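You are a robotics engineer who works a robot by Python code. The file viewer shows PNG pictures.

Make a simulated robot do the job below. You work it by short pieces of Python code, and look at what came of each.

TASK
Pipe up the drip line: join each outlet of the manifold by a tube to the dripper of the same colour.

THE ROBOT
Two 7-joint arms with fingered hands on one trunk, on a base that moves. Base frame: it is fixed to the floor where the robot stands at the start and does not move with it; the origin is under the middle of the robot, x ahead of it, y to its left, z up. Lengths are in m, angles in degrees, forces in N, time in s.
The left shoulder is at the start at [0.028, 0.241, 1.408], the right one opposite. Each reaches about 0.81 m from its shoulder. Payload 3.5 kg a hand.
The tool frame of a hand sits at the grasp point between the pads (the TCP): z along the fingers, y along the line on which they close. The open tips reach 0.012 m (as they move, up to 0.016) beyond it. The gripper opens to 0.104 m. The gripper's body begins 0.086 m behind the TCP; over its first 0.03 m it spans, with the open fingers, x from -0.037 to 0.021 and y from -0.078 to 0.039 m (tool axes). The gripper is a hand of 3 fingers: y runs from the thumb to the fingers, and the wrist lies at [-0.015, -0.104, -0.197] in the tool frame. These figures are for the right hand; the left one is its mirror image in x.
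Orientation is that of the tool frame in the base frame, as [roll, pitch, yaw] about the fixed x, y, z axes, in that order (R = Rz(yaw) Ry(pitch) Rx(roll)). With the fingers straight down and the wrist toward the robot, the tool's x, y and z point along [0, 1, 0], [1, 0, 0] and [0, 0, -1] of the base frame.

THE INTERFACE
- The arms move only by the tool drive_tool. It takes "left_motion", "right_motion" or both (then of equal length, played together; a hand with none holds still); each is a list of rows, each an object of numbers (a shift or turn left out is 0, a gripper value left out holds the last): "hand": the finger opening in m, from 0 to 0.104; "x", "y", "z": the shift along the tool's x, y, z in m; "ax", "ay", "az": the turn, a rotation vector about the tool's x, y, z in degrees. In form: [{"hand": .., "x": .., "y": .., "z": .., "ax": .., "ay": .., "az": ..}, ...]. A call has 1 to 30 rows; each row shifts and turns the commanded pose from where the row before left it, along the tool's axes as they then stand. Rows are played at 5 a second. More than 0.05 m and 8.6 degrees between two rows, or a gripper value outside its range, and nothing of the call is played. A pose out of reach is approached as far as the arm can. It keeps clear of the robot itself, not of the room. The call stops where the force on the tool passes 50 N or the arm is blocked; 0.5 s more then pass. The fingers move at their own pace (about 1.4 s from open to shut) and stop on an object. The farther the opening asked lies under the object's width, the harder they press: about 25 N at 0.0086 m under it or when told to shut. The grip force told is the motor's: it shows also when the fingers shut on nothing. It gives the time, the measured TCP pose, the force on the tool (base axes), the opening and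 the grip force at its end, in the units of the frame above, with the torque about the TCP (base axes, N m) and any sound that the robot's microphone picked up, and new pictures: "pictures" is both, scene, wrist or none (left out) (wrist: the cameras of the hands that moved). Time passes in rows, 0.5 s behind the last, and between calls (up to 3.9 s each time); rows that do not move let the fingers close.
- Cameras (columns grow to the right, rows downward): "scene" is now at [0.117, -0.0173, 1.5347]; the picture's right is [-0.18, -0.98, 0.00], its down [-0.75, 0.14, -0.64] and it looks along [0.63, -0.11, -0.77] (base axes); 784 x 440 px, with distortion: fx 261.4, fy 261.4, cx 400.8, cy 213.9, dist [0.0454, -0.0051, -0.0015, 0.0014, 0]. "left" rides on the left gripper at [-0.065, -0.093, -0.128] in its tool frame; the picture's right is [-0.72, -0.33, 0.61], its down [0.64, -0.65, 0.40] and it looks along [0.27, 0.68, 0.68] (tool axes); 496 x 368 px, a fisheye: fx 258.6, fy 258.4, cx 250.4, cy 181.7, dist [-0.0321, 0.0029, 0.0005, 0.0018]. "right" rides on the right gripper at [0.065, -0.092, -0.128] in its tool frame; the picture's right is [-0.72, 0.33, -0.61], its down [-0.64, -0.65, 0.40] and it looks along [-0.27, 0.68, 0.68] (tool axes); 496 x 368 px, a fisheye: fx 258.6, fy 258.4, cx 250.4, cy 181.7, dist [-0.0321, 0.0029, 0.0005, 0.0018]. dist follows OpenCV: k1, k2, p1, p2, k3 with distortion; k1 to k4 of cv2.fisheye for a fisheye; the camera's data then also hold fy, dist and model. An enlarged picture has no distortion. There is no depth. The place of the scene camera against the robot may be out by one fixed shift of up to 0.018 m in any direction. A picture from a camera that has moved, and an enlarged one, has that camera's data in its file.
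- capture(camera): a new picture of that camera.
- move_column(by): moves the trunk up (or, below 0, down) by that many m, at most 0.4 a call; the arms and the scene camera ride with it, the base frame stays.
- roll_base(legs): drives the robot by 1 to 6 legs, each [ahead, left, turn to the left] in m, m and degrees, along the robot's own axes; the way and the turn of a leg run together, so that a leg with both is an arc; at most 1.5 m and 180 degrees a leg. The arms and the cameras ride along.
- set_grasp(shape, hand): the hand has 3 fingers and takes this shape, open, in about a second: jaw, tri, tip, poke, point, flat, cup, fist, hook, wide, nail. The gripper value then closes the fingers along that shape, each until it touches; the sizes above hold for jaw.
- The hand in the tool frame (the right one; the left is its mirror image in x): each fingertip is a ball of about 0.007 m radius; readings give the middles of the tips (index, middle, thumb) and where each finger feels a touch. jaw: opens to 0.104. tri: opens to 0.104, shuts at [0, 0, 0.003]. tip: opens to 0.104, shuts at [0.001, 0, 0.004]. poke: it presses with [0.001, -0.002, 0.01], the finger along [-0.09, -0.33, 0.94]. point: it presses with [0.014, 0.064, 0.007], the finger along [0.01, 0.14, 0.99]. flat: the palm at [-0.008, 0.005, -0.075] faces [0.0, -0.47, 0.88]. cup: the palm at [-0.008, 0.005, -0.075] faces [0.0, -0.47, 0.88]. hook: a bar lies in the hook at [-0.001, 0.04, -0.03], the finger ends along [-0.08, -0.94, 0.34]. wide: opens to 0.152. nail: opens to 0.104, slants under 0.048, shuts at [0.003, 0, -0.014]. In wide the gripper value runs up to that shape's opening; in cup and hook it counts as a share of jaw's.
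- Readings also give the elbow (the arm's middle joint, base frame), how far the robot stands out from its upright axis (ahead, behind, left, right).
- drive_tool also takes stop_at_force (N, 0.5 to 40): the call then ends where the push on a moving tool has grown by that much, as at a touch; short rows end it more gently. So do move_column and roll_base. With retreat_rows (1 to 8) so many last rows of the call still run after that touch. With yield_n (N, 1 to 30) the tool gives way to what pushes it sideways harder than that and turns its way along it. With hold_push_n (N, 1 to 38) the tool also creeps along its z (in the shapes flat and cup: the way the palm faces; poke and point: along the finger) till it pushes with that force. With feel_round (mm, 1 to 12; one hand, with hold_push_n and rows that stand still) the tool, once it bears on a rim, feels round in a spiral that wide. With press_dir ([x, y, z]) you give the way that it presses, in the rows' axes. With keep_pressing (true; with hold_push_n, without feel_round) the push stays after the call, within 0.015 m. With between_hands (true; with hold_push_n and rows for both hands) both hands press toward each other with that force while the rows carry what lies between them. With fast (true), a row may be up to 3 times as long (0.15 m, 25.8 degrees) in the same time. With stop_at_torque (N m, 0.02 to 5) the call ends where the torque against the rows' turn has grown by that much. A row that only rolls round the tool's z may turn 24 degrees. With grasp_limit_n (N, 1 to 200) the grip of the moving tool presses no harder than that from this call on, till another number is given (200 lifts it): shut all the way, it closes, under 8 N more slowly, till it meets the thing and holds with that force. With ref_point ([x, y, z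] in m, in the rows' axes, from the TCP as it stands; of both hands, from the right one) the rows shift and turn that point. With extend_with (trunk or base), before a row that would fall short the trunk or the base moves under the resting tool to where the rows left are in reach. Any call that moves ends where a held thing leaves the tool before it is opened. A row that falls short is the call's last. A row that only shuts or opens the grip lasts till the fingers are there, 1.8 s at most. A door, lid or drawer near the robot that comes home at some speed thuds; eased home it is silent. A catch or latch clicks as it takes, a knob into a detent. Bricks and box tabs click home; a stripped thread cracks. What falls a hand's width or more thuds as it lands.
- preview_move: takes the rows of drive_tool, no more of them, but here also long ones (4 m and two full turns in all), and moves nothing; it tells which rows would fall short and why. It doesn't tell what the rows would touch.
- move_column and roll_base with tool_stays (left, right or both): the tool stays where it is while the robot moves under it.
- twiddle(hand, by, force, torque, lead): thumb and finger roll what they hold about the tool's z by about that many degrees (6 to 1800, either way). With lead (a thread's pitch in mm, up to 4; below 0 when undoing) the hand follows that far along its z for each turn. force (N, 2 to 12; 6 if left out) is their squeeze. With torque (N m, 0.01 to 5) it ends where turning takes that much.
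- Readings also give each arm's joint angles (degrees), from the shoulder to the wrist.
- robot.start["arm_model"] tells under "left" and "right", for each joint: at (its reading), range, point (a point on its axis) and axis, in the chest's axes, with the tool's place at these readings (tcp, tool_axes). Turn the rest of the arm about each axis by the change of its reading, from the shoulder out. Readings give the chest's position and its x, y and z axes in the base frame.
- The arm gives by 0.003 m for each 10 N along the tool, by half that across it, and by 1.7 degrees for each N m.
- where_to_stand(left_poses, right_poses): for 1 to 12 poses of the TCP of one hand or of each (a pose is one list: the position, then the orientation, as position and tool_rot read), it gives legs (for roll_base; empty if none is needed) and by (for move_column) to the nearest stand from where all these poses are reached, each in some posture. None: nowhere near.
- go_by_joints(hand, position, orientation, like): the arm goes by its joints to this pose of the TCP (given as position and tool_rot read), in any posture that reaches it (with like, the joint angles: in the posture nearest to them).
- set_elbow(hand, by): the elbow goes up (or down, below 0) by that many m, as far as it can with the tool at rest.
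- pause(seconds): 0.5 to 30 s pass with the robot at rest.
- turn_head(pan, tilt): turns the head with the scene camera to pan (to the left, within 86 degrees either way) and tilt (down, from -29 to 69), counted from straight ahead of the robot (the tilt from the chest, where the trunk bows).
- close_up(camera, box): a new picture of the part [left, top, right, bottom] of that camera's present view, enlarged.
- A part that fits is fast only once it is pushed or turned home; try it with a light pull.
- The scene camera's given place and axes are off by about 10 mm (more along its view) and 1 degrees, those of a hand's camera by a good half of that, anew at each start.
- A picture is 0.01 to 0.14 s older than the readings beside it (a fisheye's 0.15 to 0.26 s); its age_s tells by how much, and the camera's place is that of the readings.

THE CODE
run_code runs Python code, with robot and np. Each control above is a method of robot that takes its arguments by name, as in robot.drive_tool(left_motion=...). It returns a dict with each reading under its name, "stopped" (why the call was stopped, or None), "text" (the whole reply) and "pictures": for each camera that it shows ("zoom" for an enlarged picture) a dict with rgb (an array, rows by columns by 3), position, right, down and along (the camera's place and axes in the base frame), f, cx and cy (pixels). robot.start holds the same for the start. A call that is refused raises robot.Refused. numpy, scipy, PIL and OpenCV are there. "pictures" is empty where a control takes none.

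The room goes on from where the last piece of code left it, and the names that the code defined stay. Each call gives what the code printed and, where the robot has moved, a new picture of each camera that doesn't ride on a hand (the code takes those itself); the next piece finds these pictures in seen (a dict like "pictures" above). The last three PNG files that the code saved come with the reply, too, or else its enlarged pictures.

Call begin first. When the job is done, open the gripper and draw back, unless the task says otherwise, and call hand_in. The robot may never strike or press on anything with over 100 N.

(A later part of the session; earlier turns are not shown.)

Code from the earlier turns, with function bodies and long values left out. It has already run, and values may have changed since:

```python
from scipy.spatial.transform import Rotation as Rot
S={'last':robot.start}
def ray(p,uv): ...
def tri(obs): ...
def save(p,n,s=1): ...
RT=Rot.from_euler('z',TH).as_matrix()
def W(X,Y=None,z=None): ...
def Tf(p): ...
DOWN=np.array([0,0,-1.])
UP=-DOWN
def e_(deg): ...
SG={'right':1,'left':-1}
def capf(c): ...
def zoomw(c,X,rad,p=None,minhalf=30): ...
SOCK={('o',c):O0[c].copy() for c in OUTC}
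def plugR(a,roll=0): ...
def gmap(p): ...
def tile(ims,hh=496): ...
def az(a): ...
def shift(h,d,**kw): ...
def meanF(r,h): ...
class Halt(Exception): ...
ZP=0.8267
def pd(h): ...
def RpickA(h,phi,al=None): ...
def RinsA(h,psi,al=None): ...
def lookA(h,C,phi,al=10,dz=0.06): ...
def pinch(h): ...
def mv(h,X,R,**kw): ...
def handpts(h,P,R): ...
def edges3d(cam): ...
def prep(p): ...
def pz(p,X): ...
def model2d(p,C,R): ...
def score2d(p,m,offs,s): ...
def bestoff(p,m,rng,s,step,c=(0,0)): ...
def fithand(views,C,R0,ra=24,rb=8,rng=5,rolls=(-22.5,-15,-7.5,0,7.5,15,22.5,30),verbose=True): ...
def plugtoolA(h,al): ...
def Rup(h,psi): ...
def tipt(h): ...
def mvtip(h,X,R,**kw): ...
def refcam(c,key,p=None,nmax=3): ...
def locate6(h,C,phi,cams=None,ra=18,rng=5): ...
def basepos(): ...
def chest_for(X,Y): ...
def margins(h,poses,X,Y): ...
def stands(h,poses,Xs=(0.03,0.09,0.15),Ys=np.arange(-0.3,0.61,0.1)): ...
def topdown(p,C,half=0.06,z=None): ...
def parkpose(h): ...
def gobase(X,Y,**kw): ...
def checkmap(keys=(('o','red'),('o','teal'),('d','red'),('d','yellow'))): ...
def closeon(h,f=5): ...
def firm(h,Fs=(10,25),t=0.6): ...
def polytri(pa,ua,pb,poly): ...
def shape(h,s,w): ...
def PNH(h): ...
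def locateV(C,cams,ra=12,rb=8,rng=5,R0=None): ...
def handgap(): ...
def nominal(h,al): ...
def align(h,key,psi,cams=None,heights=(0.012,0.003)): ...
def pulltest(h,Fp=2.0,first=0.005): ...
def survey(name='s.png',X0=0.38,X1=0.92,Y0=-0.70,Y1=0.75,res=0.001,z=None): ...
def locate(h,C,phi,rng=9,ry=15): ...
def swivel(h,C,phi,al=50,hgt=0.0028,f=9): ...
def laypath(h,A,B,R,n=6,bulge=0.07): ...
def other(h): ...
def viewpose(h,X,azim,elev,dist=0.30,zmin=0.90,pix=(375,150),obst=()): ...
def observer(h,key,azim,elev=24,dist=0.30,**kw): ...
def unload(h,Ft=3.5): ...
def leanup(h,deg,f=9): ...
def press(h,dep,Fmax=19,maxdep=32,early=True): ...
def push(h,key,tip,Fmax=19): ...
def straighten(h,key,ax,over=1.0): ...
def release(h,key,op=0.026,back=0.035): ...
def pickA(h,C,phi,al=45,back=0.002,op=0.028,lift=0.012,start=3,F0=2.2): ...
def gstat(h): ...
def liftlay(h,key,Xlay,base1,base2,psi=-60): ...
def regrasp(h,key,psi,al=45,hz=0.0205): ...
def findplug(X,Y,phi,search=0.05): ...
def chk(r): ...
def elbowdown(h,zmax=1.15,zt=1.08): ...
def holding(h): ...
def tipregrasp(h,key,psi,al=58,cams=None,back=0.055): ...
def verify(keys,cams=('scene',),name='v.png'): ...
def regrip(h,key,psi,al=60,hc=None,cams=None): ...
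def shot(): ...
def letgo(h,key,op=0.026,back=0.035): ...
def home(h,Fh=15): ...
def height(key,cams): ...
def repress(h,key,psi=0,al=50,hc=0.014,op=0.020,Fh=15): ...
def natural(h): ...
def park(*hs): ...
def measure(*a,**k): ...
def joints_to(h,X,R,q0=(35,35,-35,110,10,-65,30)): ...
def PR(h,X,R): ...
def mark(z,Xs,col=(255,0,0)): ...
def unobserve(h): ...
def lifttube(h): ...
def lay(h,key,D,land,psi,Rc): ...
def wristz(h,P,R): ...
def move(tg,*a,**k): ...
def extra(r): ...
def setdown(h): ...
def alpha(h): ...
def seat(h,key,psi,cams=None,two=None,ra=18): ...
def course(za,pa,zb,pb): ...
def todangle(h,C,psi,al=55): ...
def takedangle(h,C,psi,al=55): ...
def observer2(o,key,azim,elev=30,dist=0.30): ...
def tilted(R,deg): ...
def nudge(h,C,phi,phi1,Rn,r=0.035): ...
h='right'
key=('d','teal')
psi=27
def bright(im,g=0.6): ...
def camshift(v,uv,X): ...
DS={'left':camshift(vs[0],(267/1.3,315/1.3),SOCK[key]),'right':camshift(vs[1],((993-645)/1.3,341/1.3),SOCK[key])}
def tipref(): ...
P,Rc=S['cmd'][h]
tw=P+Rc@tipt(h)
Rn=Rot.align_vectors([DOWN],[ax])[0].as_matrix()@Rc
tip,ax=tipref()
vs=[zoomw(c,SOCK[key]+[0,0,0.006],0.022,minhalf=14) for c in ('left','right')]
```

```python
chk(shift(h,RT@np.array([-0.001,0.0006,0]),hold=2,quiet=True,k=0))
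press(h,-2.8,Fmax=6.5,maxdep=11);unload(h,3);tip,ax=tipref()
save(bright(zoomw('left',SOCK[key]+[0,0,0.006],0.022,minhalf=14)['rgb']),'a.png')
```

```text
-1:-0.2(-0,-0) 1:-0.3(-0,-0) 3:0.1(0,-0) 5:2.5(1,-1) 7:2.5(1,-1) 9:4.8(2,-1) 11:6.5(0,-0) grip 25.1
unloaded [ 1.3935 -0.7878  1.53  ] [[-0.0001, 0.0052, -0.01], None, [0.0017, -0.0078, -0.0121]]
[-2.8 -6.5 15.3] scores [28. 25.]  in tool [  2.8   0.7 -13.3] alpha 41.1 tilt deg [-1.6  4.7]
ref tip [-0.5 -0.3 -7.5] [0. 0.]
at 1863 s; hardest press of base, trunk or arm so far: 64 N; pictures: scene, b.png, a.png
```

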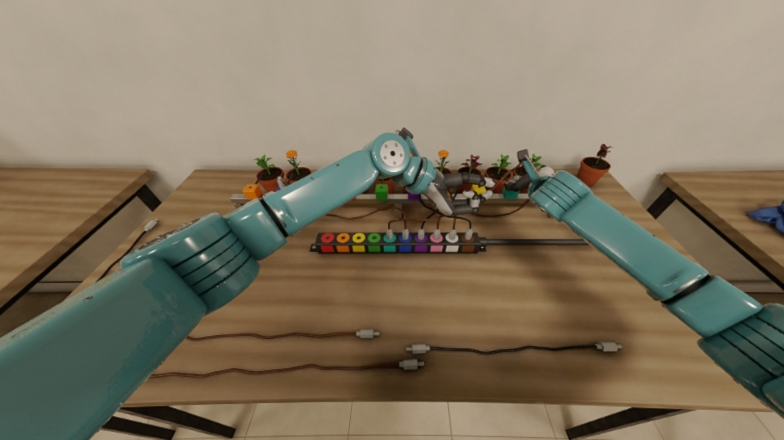

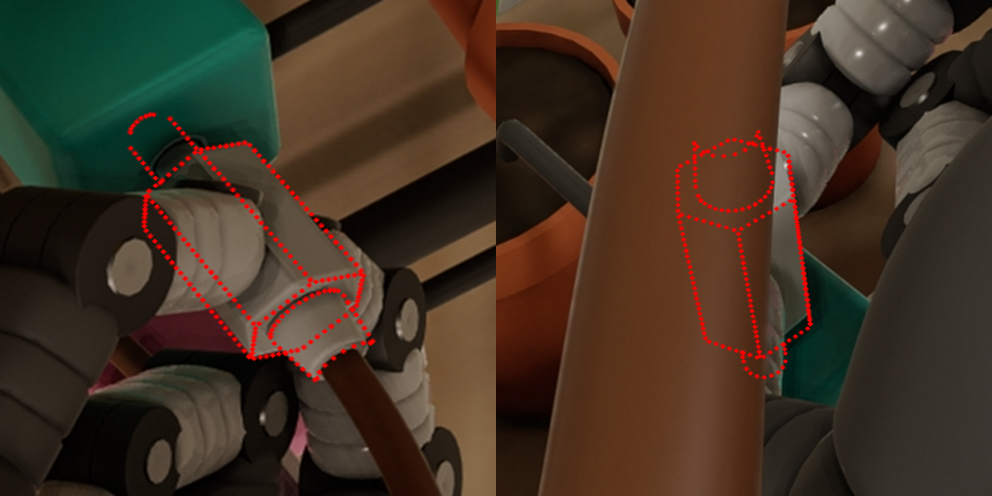

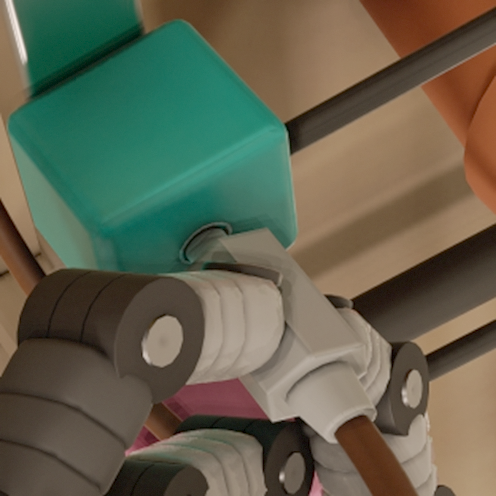

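```python
tipregrasp(h,key,psi,cams=['left','scene']);sn=press(h,6,early=False,Fmax=18)
if not sn: raise Halt('no snap')
home(h,14);letgo(h,key)
height(key,['scene','left']);height(('d','pink'),['scene','left','right']);verify([key,('d','pink')],cams=('scene',))
```

```text
standing plug rel [-2.8  0.4 19.3] tilt [1.6 1.5]
closed 0.0083 6.3 [-0.45  0.22  0.19] [[0.0, 0.0117, 0.0041], [-0.0077, -0.0031, -0.0555], [0.0005, -0.0125, 0.0033]] [[0.0012, 0.0076, 0.0033], None, [0.0003, -0.0067, 0.0039]]
  firm 25 0.0058 25.0 [[0.001, 0.0074, 0.0042], None, [0.0, -0.0073, 0.0034]]
8:2.7(-0,0) 10:4.4(-0,1) 12:6.6(-0,0) 13:8.0(-0,1) 14:9.3(-0,0) 16:9.2(-1,1) 18:8.1(-1,1) SNAP grip 25.1
home at 15.17
unloaded [-0.8456  1.1429  2.7   ] [[0.0008, 0.0072, 0.0042], None, [0.0006, -0.0058, 0.003]]
('d', 'teal') centre height [('scene', 12.0, False), ('left', 12.3, True)]
('d', 'pink') centre height [('scene', 12.9, False), ('left', 13.5, False), ('right', 17.3, False)]
('d', 'teal') centre height 13; ('d', 'pink') centre height 14;
at 1894 s; hardest press of base, trunk or arm so far: 64 N; pictures: scene, b.png, v.png
```

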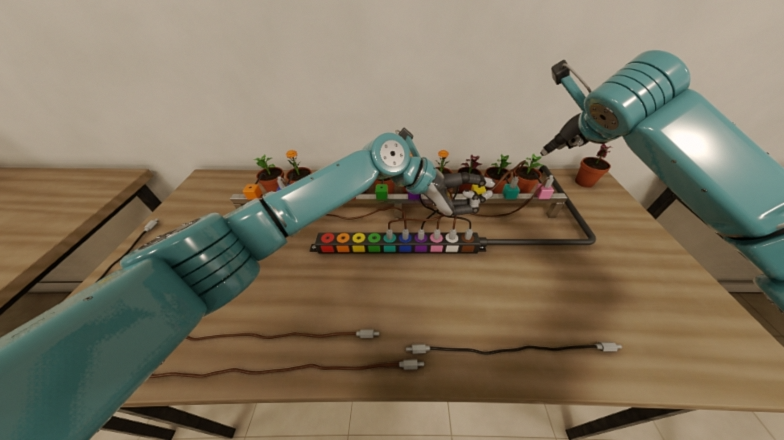

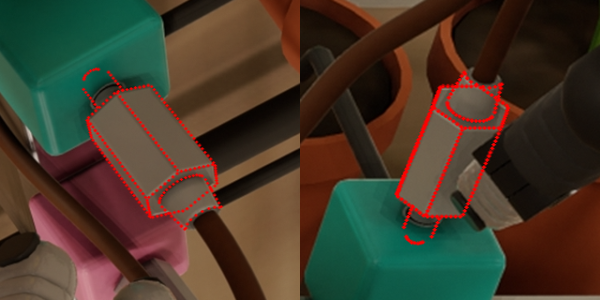

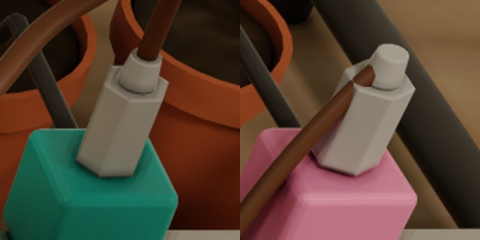

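```python
def repressA(h,key,psi,al=55,cams=None,hc=0.013,Fh=15):
    Rl=RinsA(h,psi,al);X=SOCK[key]+[0,0,hc+0.0035]
    mv(h,X-e_(psi)*0.06+UP*0.06,Rl,step=0.02,stop_at_force=4);shape(h,'tip',0.028)
    mv(h,X-e_(psi)*0.03+UP*0.015,Rl,step=0.012,hold=2,stop_at_force=3)
    vs=[v for v in (zoomw(c,X,0.036,minhalf=22) for c in cams or [h,'scene']) if v is not None]
    Cp,Rp=fithand(vs,SOCK[key]+[0,0,hc],plugR(DOWN),ra=0,rb=0,rng=4,rolls=(-20,0,20),verbose=False);save(tile(S['ovs'],300),'b.png')
    print('plug rel',((Cp-SOCK[key])@RT*1000).round(1),'vertex az',round(az(Rp[:,1])%60))
    mv(h,X-e_(psi)*0.012+UP*0.004,Rl,step=0.008,stop_at_force=3);mv(h,X,Rl,step=0.005,hold=1,k=0.1,stop_at_force=3)
    closeon(h,6);r=firm(h,(25,),t=0.4)
    if not holding(h): raise Halt('regrasp missed')
    sn=press(h,6,early=False,Fmax=Fh);home(h,Fh);letgo(h,key);return sn
k=('d','pink');repressA('right',k,62)
height(k,['scene','left']);verify([key,k],cams=('scene',))
```

```text
plug rel [ 0.4 -1.1 11.3] vertex az 0
closed 0.0096 6.3 [-0.38  0.12  0.22] [[0.0005, 0.0101, 0.0036], [-0.0093, -0.0022, -0.0539], [0.0003, -0.0138, 0.0027]] [[0.0012, 0.0067, 0.0042], None, [0.0002, -0.0079, 0.0029]]
  firm 25 0.0074 25.3 [[0.0009, 0.0063, 0.004], None, [0.0003, -0.0084, 0.0026]]
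8:2.5(-1,0) 10:4.4(-1,0) 12:5.6(-1,0) 13:8.0(-2,1) 14:8.9(-2,1) 16:9.9(-0,-1) 18:12.1(-0,-0) 19:13.2(-2,-1) 20:14.3(-1,-0) 22:15.6(-1,-1) grip 25.4
home at 15.63
unloaded [-0.0505  0.618   2.91  ] [[0.0007, 0.0058, 0.0039], None, [0.0004, -0.0079, 0.0031]]
('d', 'pink') centre height [('scene', 11.5, False), ('left', 12.2, False)]
('d', 'teal') centre height 12; ('d', 'pink') centre height 11;
at 1926 s; hardest press of base, trunk or arm so far: 64 N; pictures: scene, b.png, v.png
```

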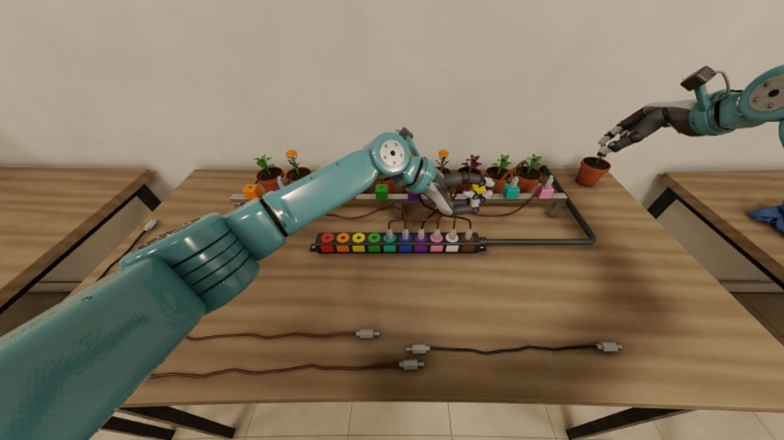

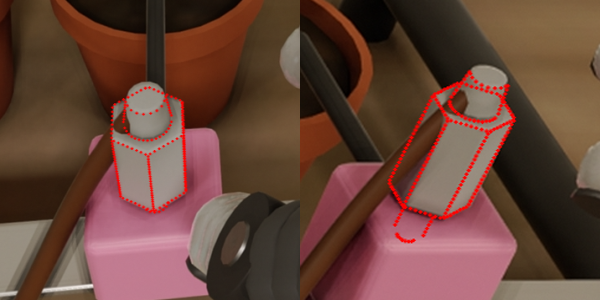

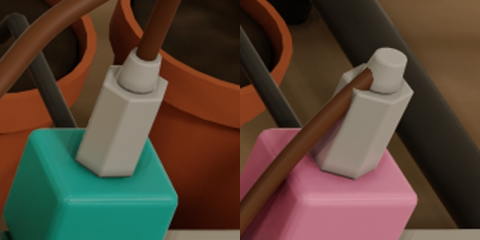

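```python
def unobserve2(o):
    chk(shift(o,RT@np.array([-0.12,-0.08*SG[o],0.09]),quiet=True,stop_at_force=4))
    joints_to(o,parkpose(o)[0]+UP*0.03,parkpose(o)[1],q0=[0,65,30,125,70,-78,55])
unobserve2('left');park('right')
gobase(0.0,-0.08);h='right';shape(h,'nail',0.028)
C,phi=findplug(0.489,-0.362,-90)
joints_to(h,C+UP*0.16+e_(phi)*0.02,RpickA(h,phi,10))
C,phi=lookA(h,C,phi);save(S['ov'],'a.png')
if S['q']<0.35: raise Halt('poor fit')
pickA(h,C,phi,0);gstat(h)
mv(h,W(0.50,-0.42,ZP+0.012),RpickA(h,-90,0),step=0.01,stop_at_force=4)
setdown(h);park(h);survey()
```

```text
by joints [-1.0, 73.5, 32.9, 127.0, 75.8, -78.1, 57.1] elbow z 1.1393
reposed right [-7.8, 69.1, 34.7, 127.6, 71.4, -74.9, 54.6] None
base (array([ 0.0004, -0.0727]), -0.20000000000000018) None []
plug [ 0.4896 -0.362 ] az -89.3 quality 0.59
by joints [58.5, 62.5, -53.4, 122.8, 42.3, -83.4, 48.1] elbow z 1.1262
plug [ 0.4893 -0.3629] az -89.6 quality 0.62
pressed at -1.5 [ 0.65 -0.08  2.72] [[0.0056, 0.0166, -0.0071], None, None] [-1.1  1.5]
closed 0.0139 5.0 [ 0.68 -0.04  3.2 ] [[0.0026, 0.0119, -0.0145], [-0.0091, -0.004, -0.0491], [0.0024, -0.0145, -0.0162]] [[0.0038, 0.0108, -0.0114], None, [0.0033, -0.0082, -0.0149]]
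  firm 10 0.009 10.5 [[0.0044, 0.0057, -0.0151], None, [0.0031, -0.0092, -0.0134]]
  firm 25 0.0075 25.0 [[0.0018, 0.0047, -0.0138], None, [0.0031, -0.0091, -0.0135]]
right grip 0.0075 25.0 [[0.0018, 0.0047, -0.0138], None, [0.0031, -0.0091, -0.0135]] [41.5, 57.8, -58.6, 109.9, 28.5, -58.6, 56.3]
down -0.0005845705308114013 [-0.13 -0.19  1.39]
reposed right [-6.3, 68.9, 33.6, 128.5, 71.4, -75.7, 55.2] None
at 1975 s; hardest press of base, trunk or arm so far: 64 N; pictures: scene, a.png, s.png
```

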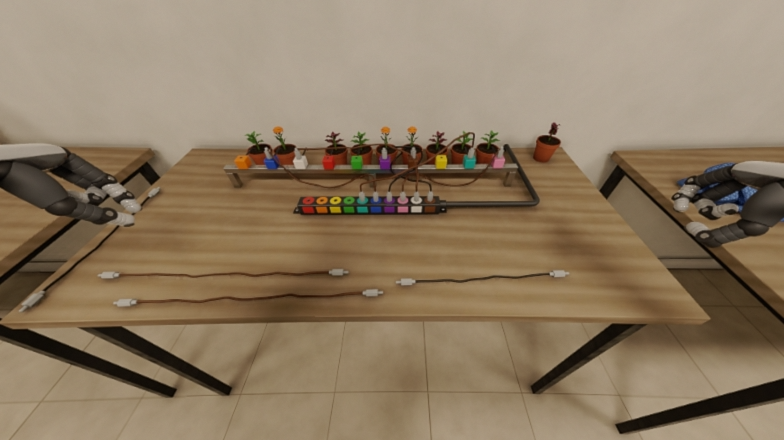

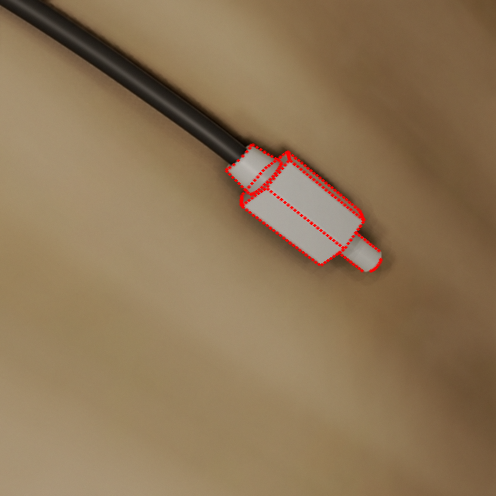

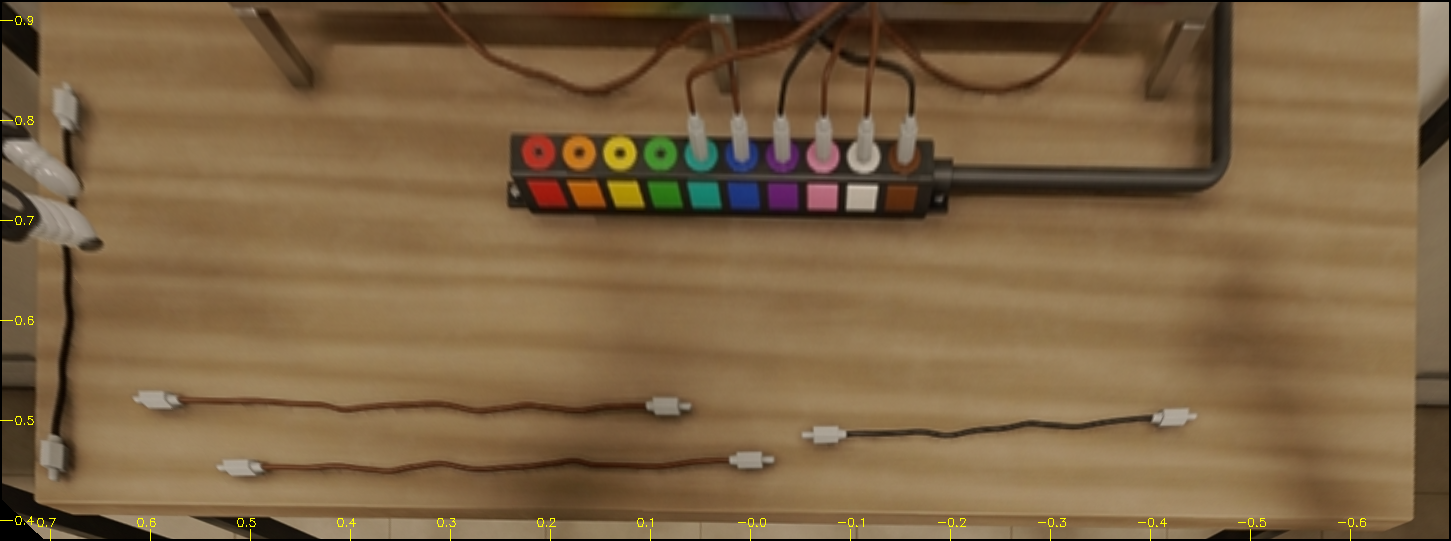

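```python
gobase(0.0,-0.39);h='left';shape(h,'nail',0.028);key=('o','green');psi=-52
C,phi=findplug(0.485,-0.075,90)
joints_to(h,C+UP*0.16+e_(phi)*0.02,RpickA(h,phi,10))
C,phi=lookA(h,C,phi);save(S['ov'],'a.png')
if S['q']<0.35: raise Halt('poor fit')
pickA(h,C,phi,45);gstat(h)
mv(h,W(0.55,-0.05,0.85),RpickA(h,80,30),step=0.02,stop_at_force=4)
b,_=basepos();gobase(0.07,b[1]+0.17);print(Tf(pinch(h)))
gobase(0.11,-0.09,tool_stays=h)
mv(h,W(0.635,0.14,0.885),RpickA(h,90,5),step=0.014,astep=5,stop_at_force=4)
mv(h,W(0.645,0.11,0.925),Rup(h,-85),step=0.014,astep=5,stop_at_force=4)
mv(h,SOCK[key]+RT@np.array([-0.03,0.015,0.075]),Rup(h,psi),step=0.012,astep=5,hold=2,stop_at_force=4);gstat(h)
save(zoomw('scene',W(0.68,0.0,0.87),0.15),'a.png',1.3)
observer('right',key,-130)
measure(h,key,None,ra=24,rolls=(-15,0,15),name='b.png')
```

```text
base (array([-0.0002, -0.393 ]), 0.0) None []
plug [ 0.4846 -0.076 ] az 91.5 quality 0.58
by joints [53.7, 66.8, -48.3, 122.4, 43.5, -81.2, 46.6] elbow z 1.1348
plug [ 0.4845 -0.0766] az 91.4 quality 0.55
pressed at 0.7 [-0.5   0.09  2.73] [[-0.006, 0.0176, -0.0057], None, [-0.0068, -0.0157, -0.0082]] [1.9 2.4]
closed 0.0105 5.6 [0.8  0.16 3.99] [[-0.0024, 0.0127, -0.0124], [0.0085, -0.0029, -0.0466], [-0.0021, -0.0153, -0.0139]] [[-0.0054, 0.0065, -0.0075], None, [-0.0037, -0.0093, -0.0124]]
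  firm 10 0.0099 4.8 [[-0.0026, 0.0052, -0.0118], None, [-0.0039, -0.0083, -0.012]]
  firm 25 0.0089 11.6 [[-0.0018, 0.0052, -0.0117], None, [-0.0036, -0.0087, -0.012]]
left grip 0.0089 11.6 [[-0.0018, 0.0052, -0.0117], None, [-0.0036, -0.0087, -0.012]] [48.7, 42.4, -73.9, 105.4, -1.8, -97.9, 46.3]
base (array([ 0.0716, -0.2208]), 0.09999999999999964) None ['left_touch: [[-0.0029, 0.0061, -0.0112], -, [-0.0033, -0.0092, -0.0127]]']
[0.6203 0.1264 0.8484]
base (array([ 0.1079, -0.0857]), 0.0) None ['left_touch: [[-0.0038, 0.0068, -0.0125], -, [-0.0021, -0.009, -0.0114]]']
left grip 0.0083 11.0 [[-0.0033, 0.0067, -0.0115], None, [-0.0029, -0.0076, -0.0123]] [20.9, 23.9, -19.5, 107.1, 9.1, -48.9, 89.2]
view [ 0.698 -0.058  0.994] margin 44
observer joints [55.4, 22.8, -60.4, 99.5, 22.7, -33.5, -6.5]
[ 34.6 -15.6 -19.3] scores [55. 46. 47.]  in tool [-3.2 -2.2 -8.1] alpha -4.5 tilt deg [-22.1  26.9] tip-socket mm [-36.3  22.5  53.8]
at 2020 s; hardest press of base, trunk or arm so far: 64 N; pictures: scene, a.png, b.png
```

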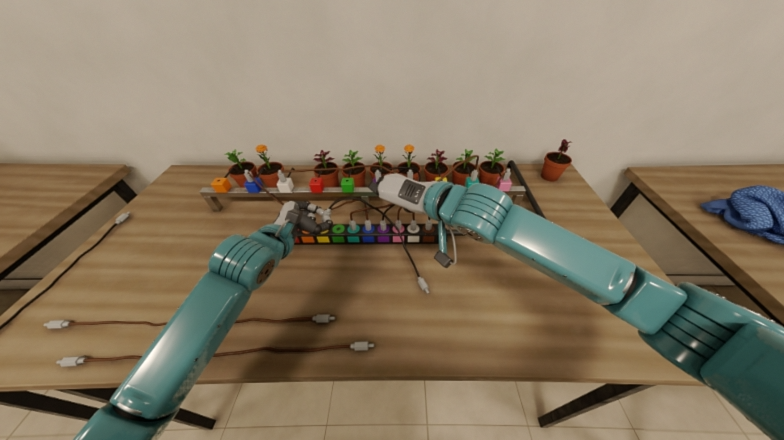

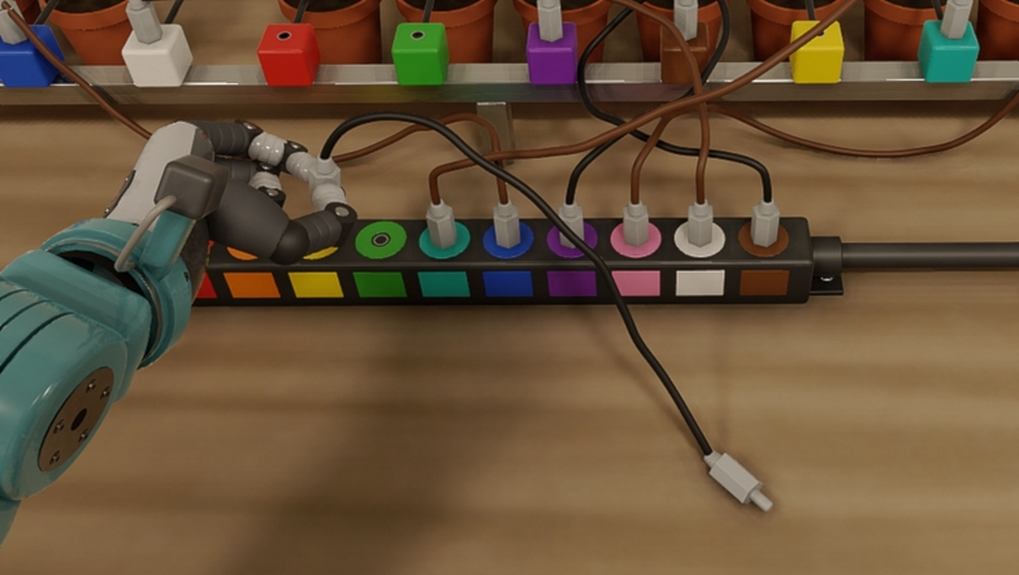

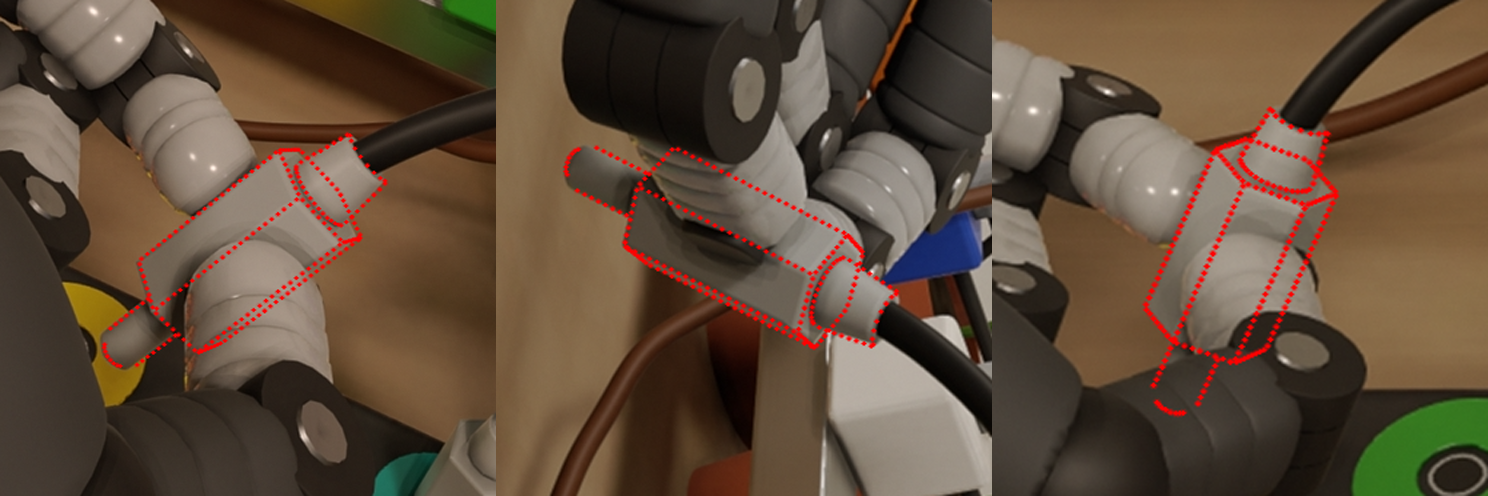

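```python
unobserve('right')
mv(h,W(0.64,0.13,0.94),RinsA(h,-88,50),step=0.014,astep=6,stop_at_force=4)
mv(h,W(0.635,0.165,0.89),RpickA(h,85,-5),step=0.014,astep=6,stop_at_force=4)
mv(h,W(0.635,0.185,0.85),RpickA(h,85,-5),step=0.01,hold=2,stop_at_force=4)
C=setdown(h)
C,phi=lookA(h,C,85);save(S['ov'],'a.png');save(zoomw('scene',W(0.65,0.03,0.85),0.15),'b.png')
```

```text
reposed right [-5.2, 68.9, 32.7, 128.1, 71.6, -75.7, 55.2] None
down 0.0040738069603309945 [ 0.41 -0.32  1.38]
plug [0.6337 0.1835] az 86.3 quality 0.47
at 2046 s; hardest press of base, trunk or arm so far: 64 N; pictures: scene, a.png, b.png
```

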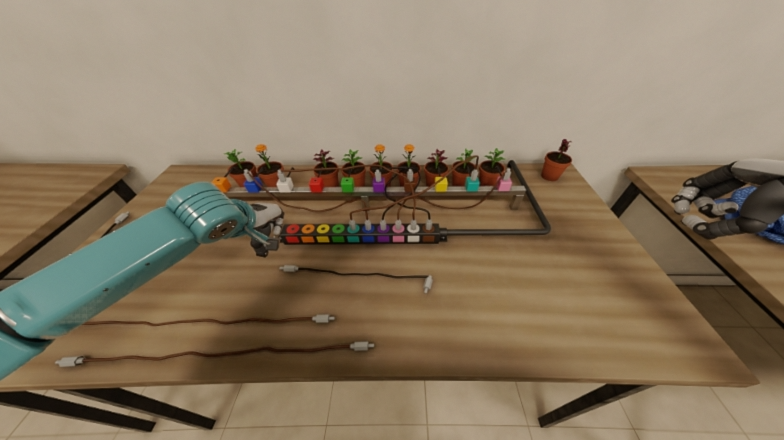

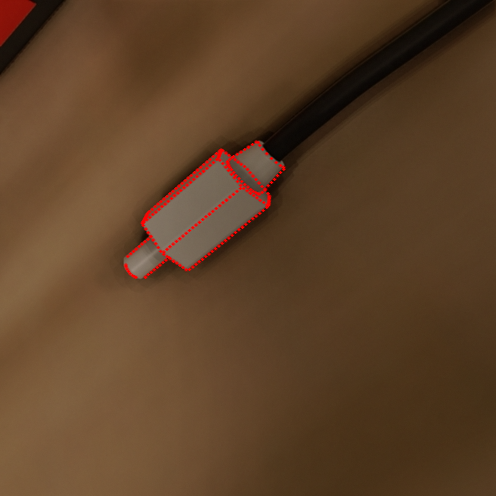

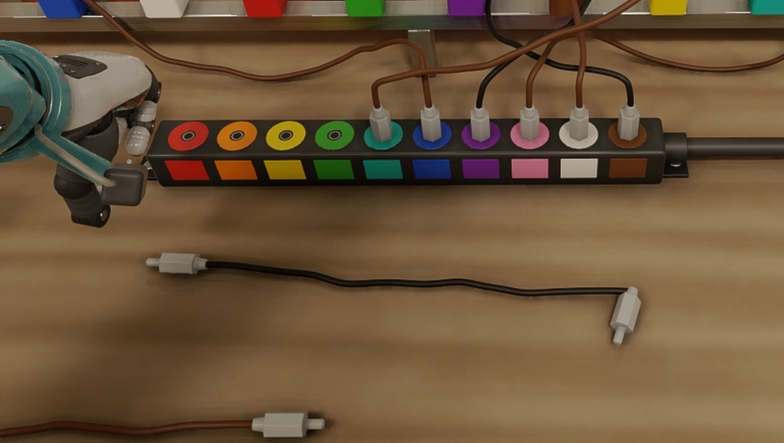

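```python
def tooutlet(h,key,psi):
    Y=Tf(SOCK[key])[1];X=Tf(pinch(h))
    mv(h,W(0.635,X[1]-0.03,0.885),RpickA(h,90,5),step=0.02,astep=7)
    mv(h,W(0.645,Y+0.035,0.925),Rup(h,-85),step=0.02,astep=7)
    mv(h,SOCK[key]+RT@np.array([-0.02,0.01,0.065]),Rup(h,psi),step=0.02,astep=7,hold=1);gstat(h)
pickA(h,C,phi,45);tooutlet(h,key,psi)
observer('right',key,-130)
measure(h,key,None,ra=24,rolls=(-15,0,15),name='b.png')
seat('left',key,psi,ra=12)
verify([('o','purple'),('o','blue'),('o','teal'),key],cams=('right',))
```

```text
pressed at 0.0 [-0.15  0.97  2.82] [[-0.005, 0.0167, -0.0064], None, [-0.0075, -0.0165, -0.0084]] [0.5 1.6]
closed 0.0116 4.6 [ 0.99 -0.07  3.79] [[-0.0037, 0.0122, -0.0123], [0.0093, -0.0036, -0.0465], [-0.0018, -0.0152, -0.0152]] [[-0.0061, 0.0086, -0.0084], None, [-0.0053, -0.0097, -0.0121]]
  firm 10 0.0105 4.4 [[-0.0024, 0.0074, -0.0115], None, [-0.0025, -0.009, -0.0114]]
  firm 25 0.0096 10.8 [[0.0, 0.006, -0.0113], None, [-0.0005, -0.0097, -0.0085]]
left grip 0.0074 11.3 [[-0.0028, 0.0064, -0.0143], None, [-0.0033, -0.0076, -0.013]] [21.5, 19.9, -17.7, 103.0, 9.4, -47.1, 84.4]
view [ 0.698 -0.058  0.994] margin 44
observer joints [56.0, 23.2, -60.7, 100.0, 23.0, -33.9, -6.0]
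[10.9 -6.2 11.5] scores [45. 55. 34.]  in tool [ -2.2  -0.8 -10.2] alpha 20.5 tilt deg [-8.4  9.1] tip-socket mm [-19.6  11.6  40. ]
[ 0.6 -1.8  0.4] scores [47. 52. 41.]  in tool [ -1.8  -1.1 -11. ] alpha 18.9 tilt deg [-1.6  0.7] tip-socket mm [-2.9  1.6 29.7]
[5.4 2.2 3.9] scores [45. 46. 38.]  in tool [ -2.5  -0.9 -11.3] alpha 15.9 tilt deg [2.1 5.6] tip-socket mm [-0.1  3.1 12.2]
[ 1.2 -3.5  1. ] scores [47. 61. 39.]  in tool [ -2.4  -1.4 -10.8] alpha 12.8 tilt deg [-3.4  1.4] tip-socket mm [-1.9  0.4  3.5]
-1:-0.0(-0,1) 1:-0.2(0,-0) 3:0.9(-1,-0) 5:1.6(-1,-1) 7:2.8(1,-1) 9:3.6(2,-1) 11:6.5(0,-1) 12:8.6(0,-1) grip 24.5
unloaded [-0.1317 -0.1938  2.73  ] [[-0.0016, 0.0046, -0.0117], None, [-0.0014, -0.0083, -0.0127]]
[ 1.  -3.6  0.3] scores [56. 54. 41.]  in tool [ -3.5  -2.6 -11.8] alpha 9.6 tilt deg [-6.8  2.4] tip-socket mm [-1.8 -1.  -5.8]
standing plug rel [ 0.3 -2.6 18.1] tilt [-1.1  7.1]
closed 0.0129 6.2 [-0.17 -0.06  0.24] [[-0.0014, 0.012, 0.0042], [0.009, -0.0031, -0.055], [0.0006, -0.0133, 0.0024]] [[0.0002, 0.0066, 0.0038], None, [-0.0011, -0.0072, 0.003]]
  firm 25 0.0102 25.5 [[-0.0006, 0.0072, 0.0031], None, [-0.0002, -0.0065, 0.0029]]
8:1.9(-1,-1) 10:4.8(-1,0) 12:6.0(-2,-0) 13:7.8(-2,-0) 14:9.3(-2,-0) 16:10.3(-1,-0) 18:11.5(-1,0) 19:13.4(-1,0) 20:16.1(-1,1) 22:15.7(-1,0) 24:13.8(-3,1) SNAP grip 25.2
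home at 16.05
unloaded [-0.3569 -0.3565  2.26  ] [[-0.0008, 0.0066, 0.0026], None, [-0.0011, -0.0068, 0.0038]]
('o', 'purple') centre height 11; ('o', 'blue') centre height 12; ('o', 'teal') centre height 11; ('o', 'green') centre height 12;
at 2132 s; hardest press of base, trunk or arm so far: 64 N; pictures: scene, a.png, b.png, v.png
```

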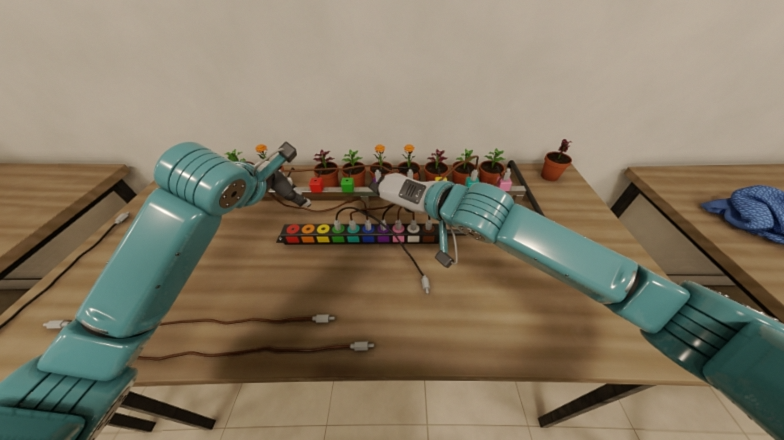

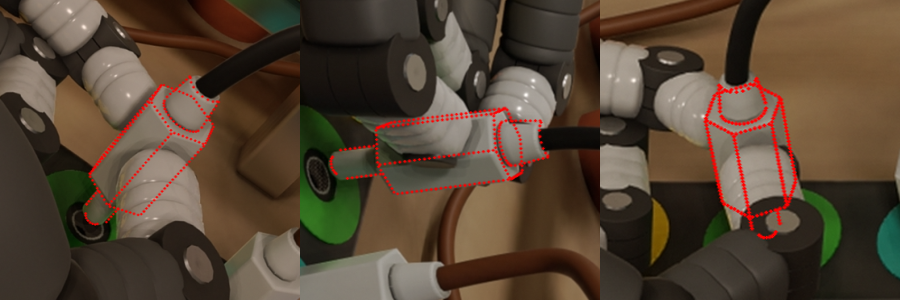

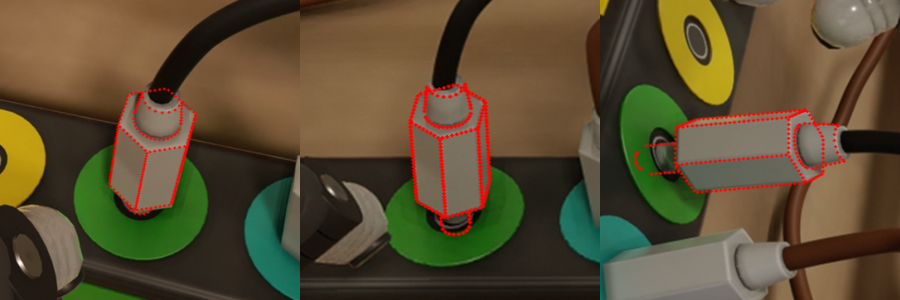

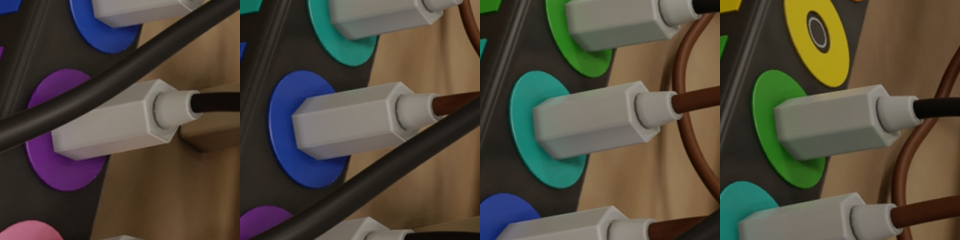

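```python
zr=zoomw('right',W(0.85,0.10,0.95),0.07);save(zr,'c.png',1.5)
unobserve('right');h='right';shape(h,'tip',0.024)
gobase(0.13,-0.03);mv('left',W(0.60,0.26,1.08),RinsA('left',-70,55))
joints_to(h,W(0.63,-0.14,0.99),RpickA(h,-122,-20))
Xc=W(0.66,-0.07,0.86);za=zoomw(h,Xc,0.10);zb=zoomw('scene',W(0.75,0.0,0.9),0.15)
save(za,'a.png',1.5);save(zb,'b.png',1.5)
```

```text
reposed right [-6.3, 69.9, 32.9, 128.5, 71.2, -75.2, 56.4] None
base (array([ 0.1282, -0.031 ]), -0.3000000000000007) None []
by joints [51.6, 23.5, -47.3, 122.8, 16.3, -110.7, 90.9] elbow z 1.0235
at 2152 s; hardest press of base, trunk or arm so far: 64 N; pictures: scene, c.png, a.png, b.png
```

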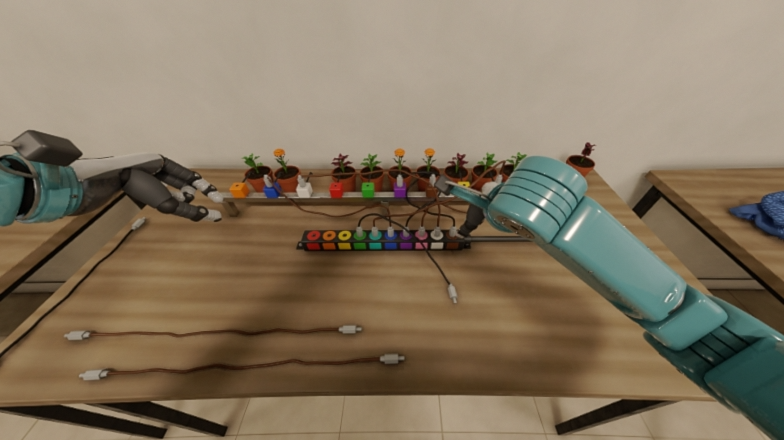

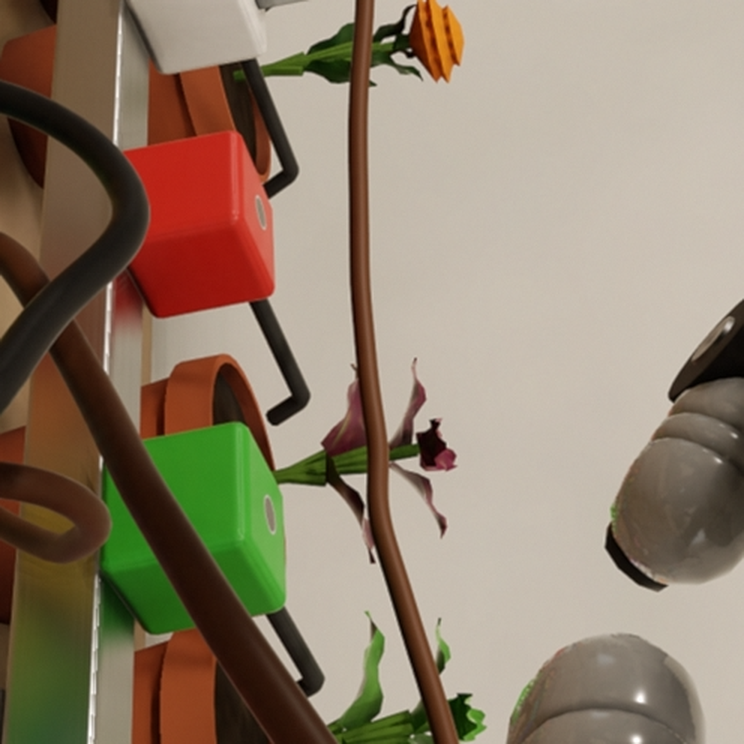

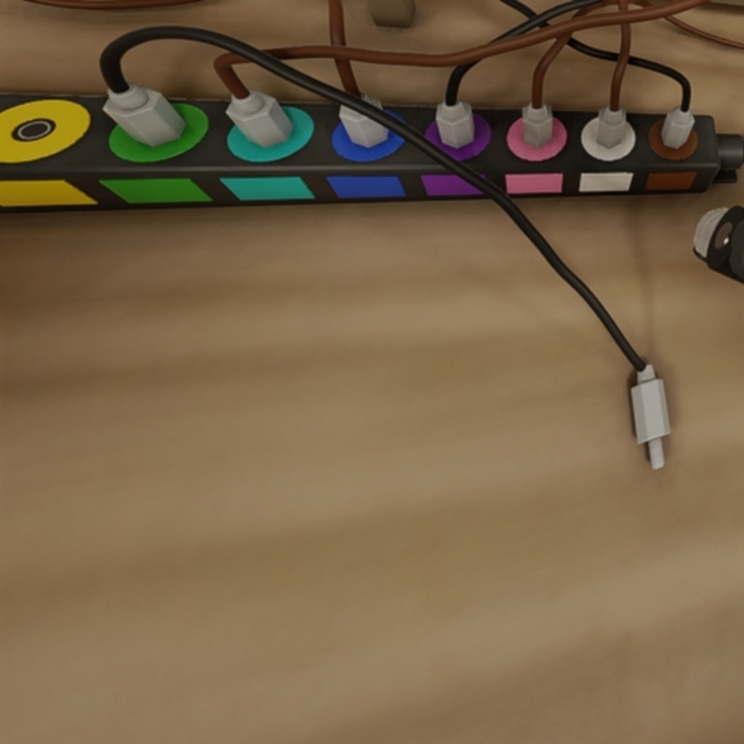

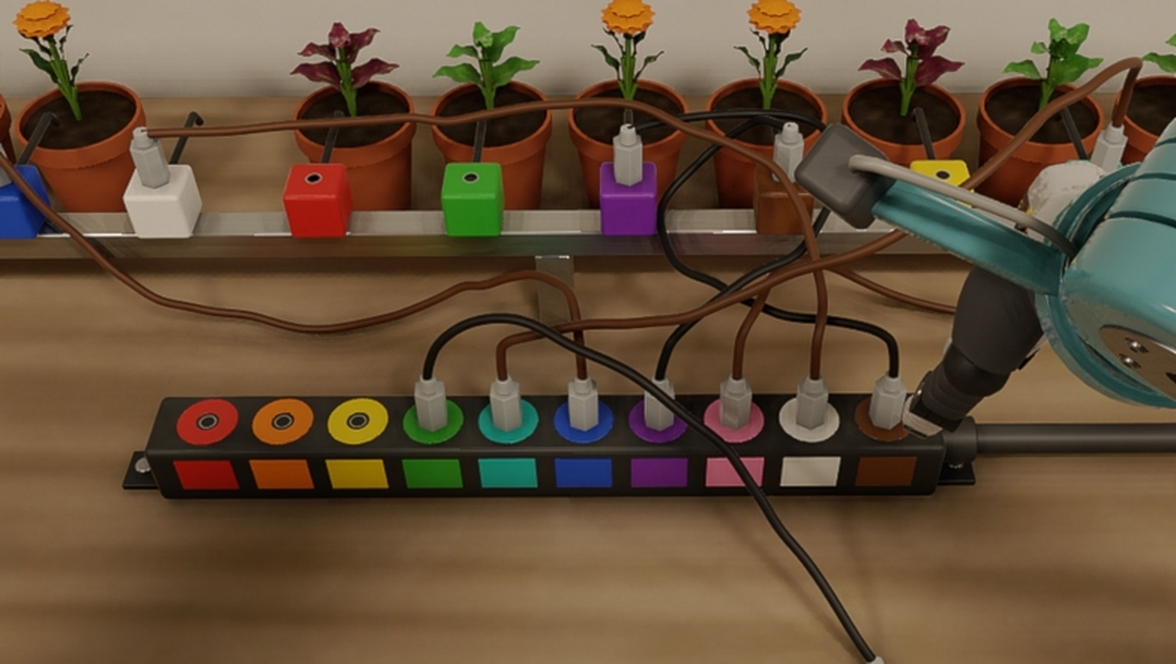

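```python
TP=course(zb,np.array([(870,655),(840,610),(810,565),(780,528),(755,487),(725,448),(680,410)])/1.5,za,np.array([(642,367),(615,333),(590,298),(560,268),(530,230),(500,196),(450,163),(400,128)])/1.5)
print('white');TW=course(zb,np.array([(230,128),(313,123),(400,119),(471,116),(550,105)])/1.5,zr,np.array([(366,0),(359,100),(359,200),(361,300),(372,400),(379,480),(385,545),(405,615),(445,740)])/1.5)
print(Tf(SOCK['d','green']),Tf(SOCK['d','red']))
```

```text
[ 0.604 -0.127  0.837] s=0.000
[ 0.618 -0.113  0.853] s=0.025
[ 0.632 -0.1    0.867] s=0.049
[ 0.643 -0.087  0.881] s=0.071
[ 0.653 -0.075  0.898] s=0.094
[ 0.666 -0.062  0.91 ] s=0.116
[ 0.676 -0.042  0.924] s=0.142
white
[0.86  0.19  0.946] s=0.000
[0.87  0.148 0.941] s=0.043
[0.873 0.102 0.941] s=0.090
[0.873 0.063 0.943] s=0.128
[0.87  0.02  0.951] s=0.172
[0.8418 0.0626 0.9254] [0.8428 0.1465 0.9254]
at 2152 s; hardest press of base, trunk or arm so far: 64 N; pictures: none, as the robot has not moved
```

```python
gobase(0.15,-0.06,tool_stays=h)
A=TP[3]+(TP[4]-TP[3])*0.3;Rg=RpickA(h,-126,-22)
mv(h,A-Rg[:,2]*0.04,Rg,step=0.015,hold=2,stop_at_force=3)
za=zoomw(h,A,0.05);zb=zoomw('scene',A,0.05);save(tile([mark(za,[A,*TP]),mark(zb,[A,*TP])],420),'a.png');gstat(h)
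mv(h,A+Rg[:,2]*0.001,Rg,step=0.008,hold=2,stop_at_force=3);closeon(h,8)
mv(h,W(0.655,-0.075,0.94),RpickA(h,-115,-15),step=0.012,stop_at_force=3)
mv(h,W(0.675,-0.06,0.995),RpickA(h,-90,2),step=0.012,astep=5,hold=2,stop_at_force=3);gstat(h)
save(zoomw('scene',W(0.72,-0.03,0.95),0.14),'b.png')
```

```text
base (array([ 0.1551, -0.0621]), -0.20000000000000018) None []
right grip 0.024 0.1 None [47.3, 14.1, -60.1, 114.7, 2.6, -107.2, 102.3]
closed 0.0 7.9 [-0.14  0.1   0.16] [[0.0032, 0.007, 0.0059], [-0.009, -0.003, -0.0497], [0.0022, -0.0091, 0.0036]] None
right grip 0.0 8.6 None [76.7, 10.1, -69.3, 97.7, 33.9, -101.0, 70.6]
at 2167 s; hardest press of base, trunk or arm so far: 64 N; pictures: scene, a.png, b.png
```

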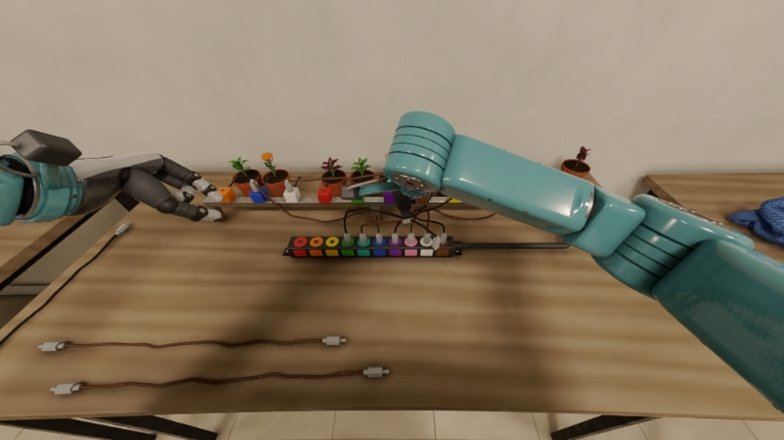

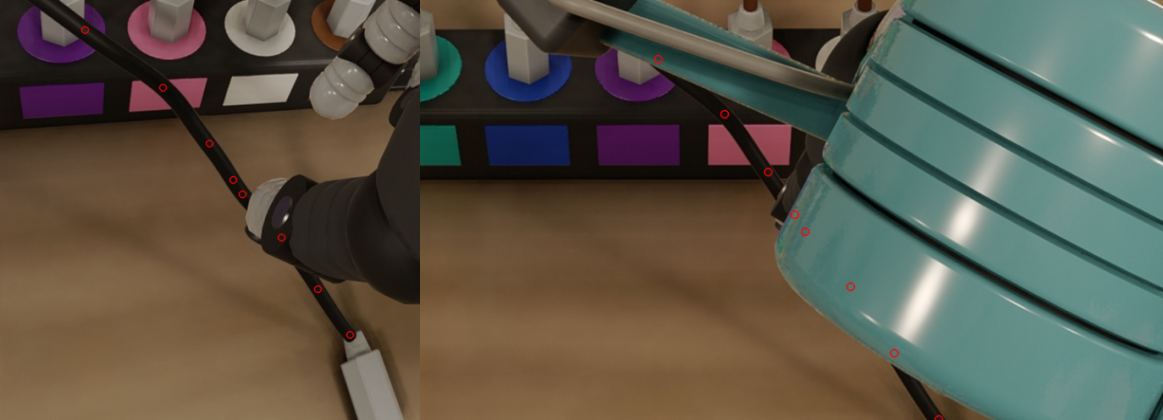

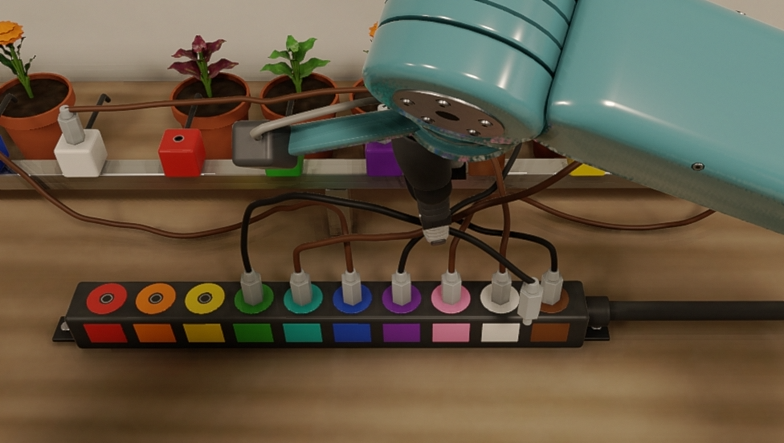

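```python
mv(h,W(0.69,-0.04,1.03),RpickA(h,-50,22),step=0.012,astep=5,stop_at_force=3)
mv(h,W(0.70,-0.025,1.04),RpickA(h,10,28),step=0.012,astep=5,stop_at_force=3)
mv(h,W(0.715,-0.02,1.04),RpickA(h,42,28),step=0.012,astep=5,hold=5,stop_at_force=3);gstat(h)
Xg=pinch(h)+RT@np.array([0.036,0.077,-0.045])
zb=zoomw('scene',Xg,0.10);zc=zoomw('left',Xg,0.10);save(tile([mark(zb,[Xg]),mark(zc,[Xg])],443),'a.png')
```

```text
right grip 0.0 8.3 None [85.4, 9.5, -63.9, 60.5, 103.6, -77.1, -95.0]
at 2176 s; hardest press of base, trunk or arm so far: 64 N; pictures: scene, a.png
```

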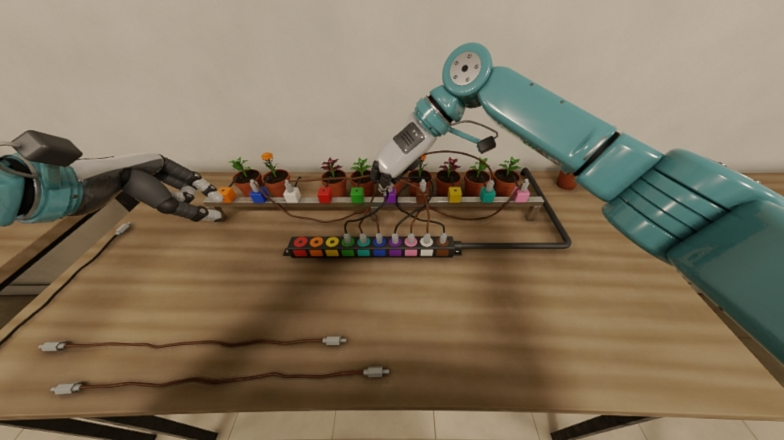

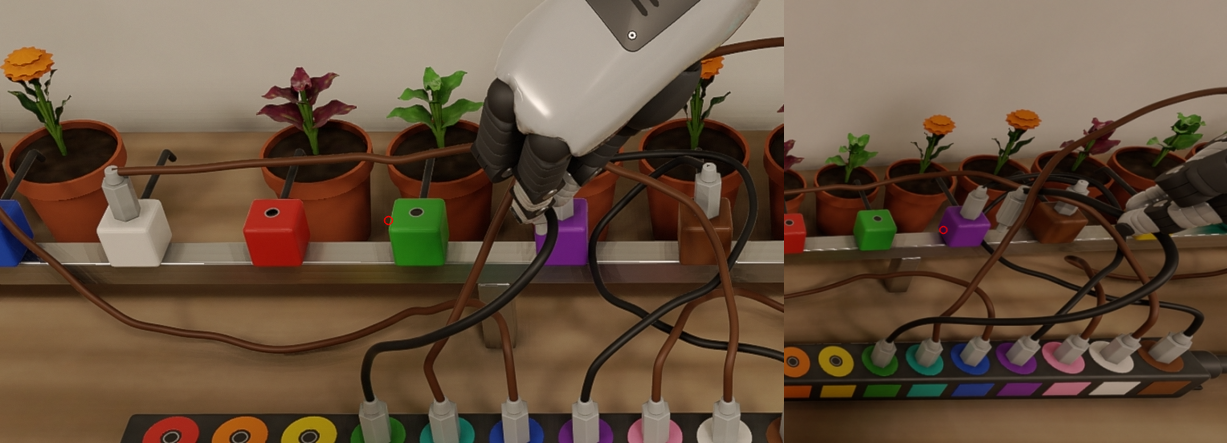

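```python
Xg=W(0.78,-0.03,1.01);zc=zoomw('left',Xg,0.09);za=capf('right');zb=zoomw('scene',W(0.78,-0.08,1.0),0.14)
save(zc,'a.png',1.5);save(za,'b.png',2);save(zb,'c.png',1.4);print(meanF(S['last'],'right'))
```

```text
[ 0.33 -0.28 -0.07]
at 2176 s; hardest press of base, trunk or arm so far: 64 N; pictures: a.png, b.png, c.png
```

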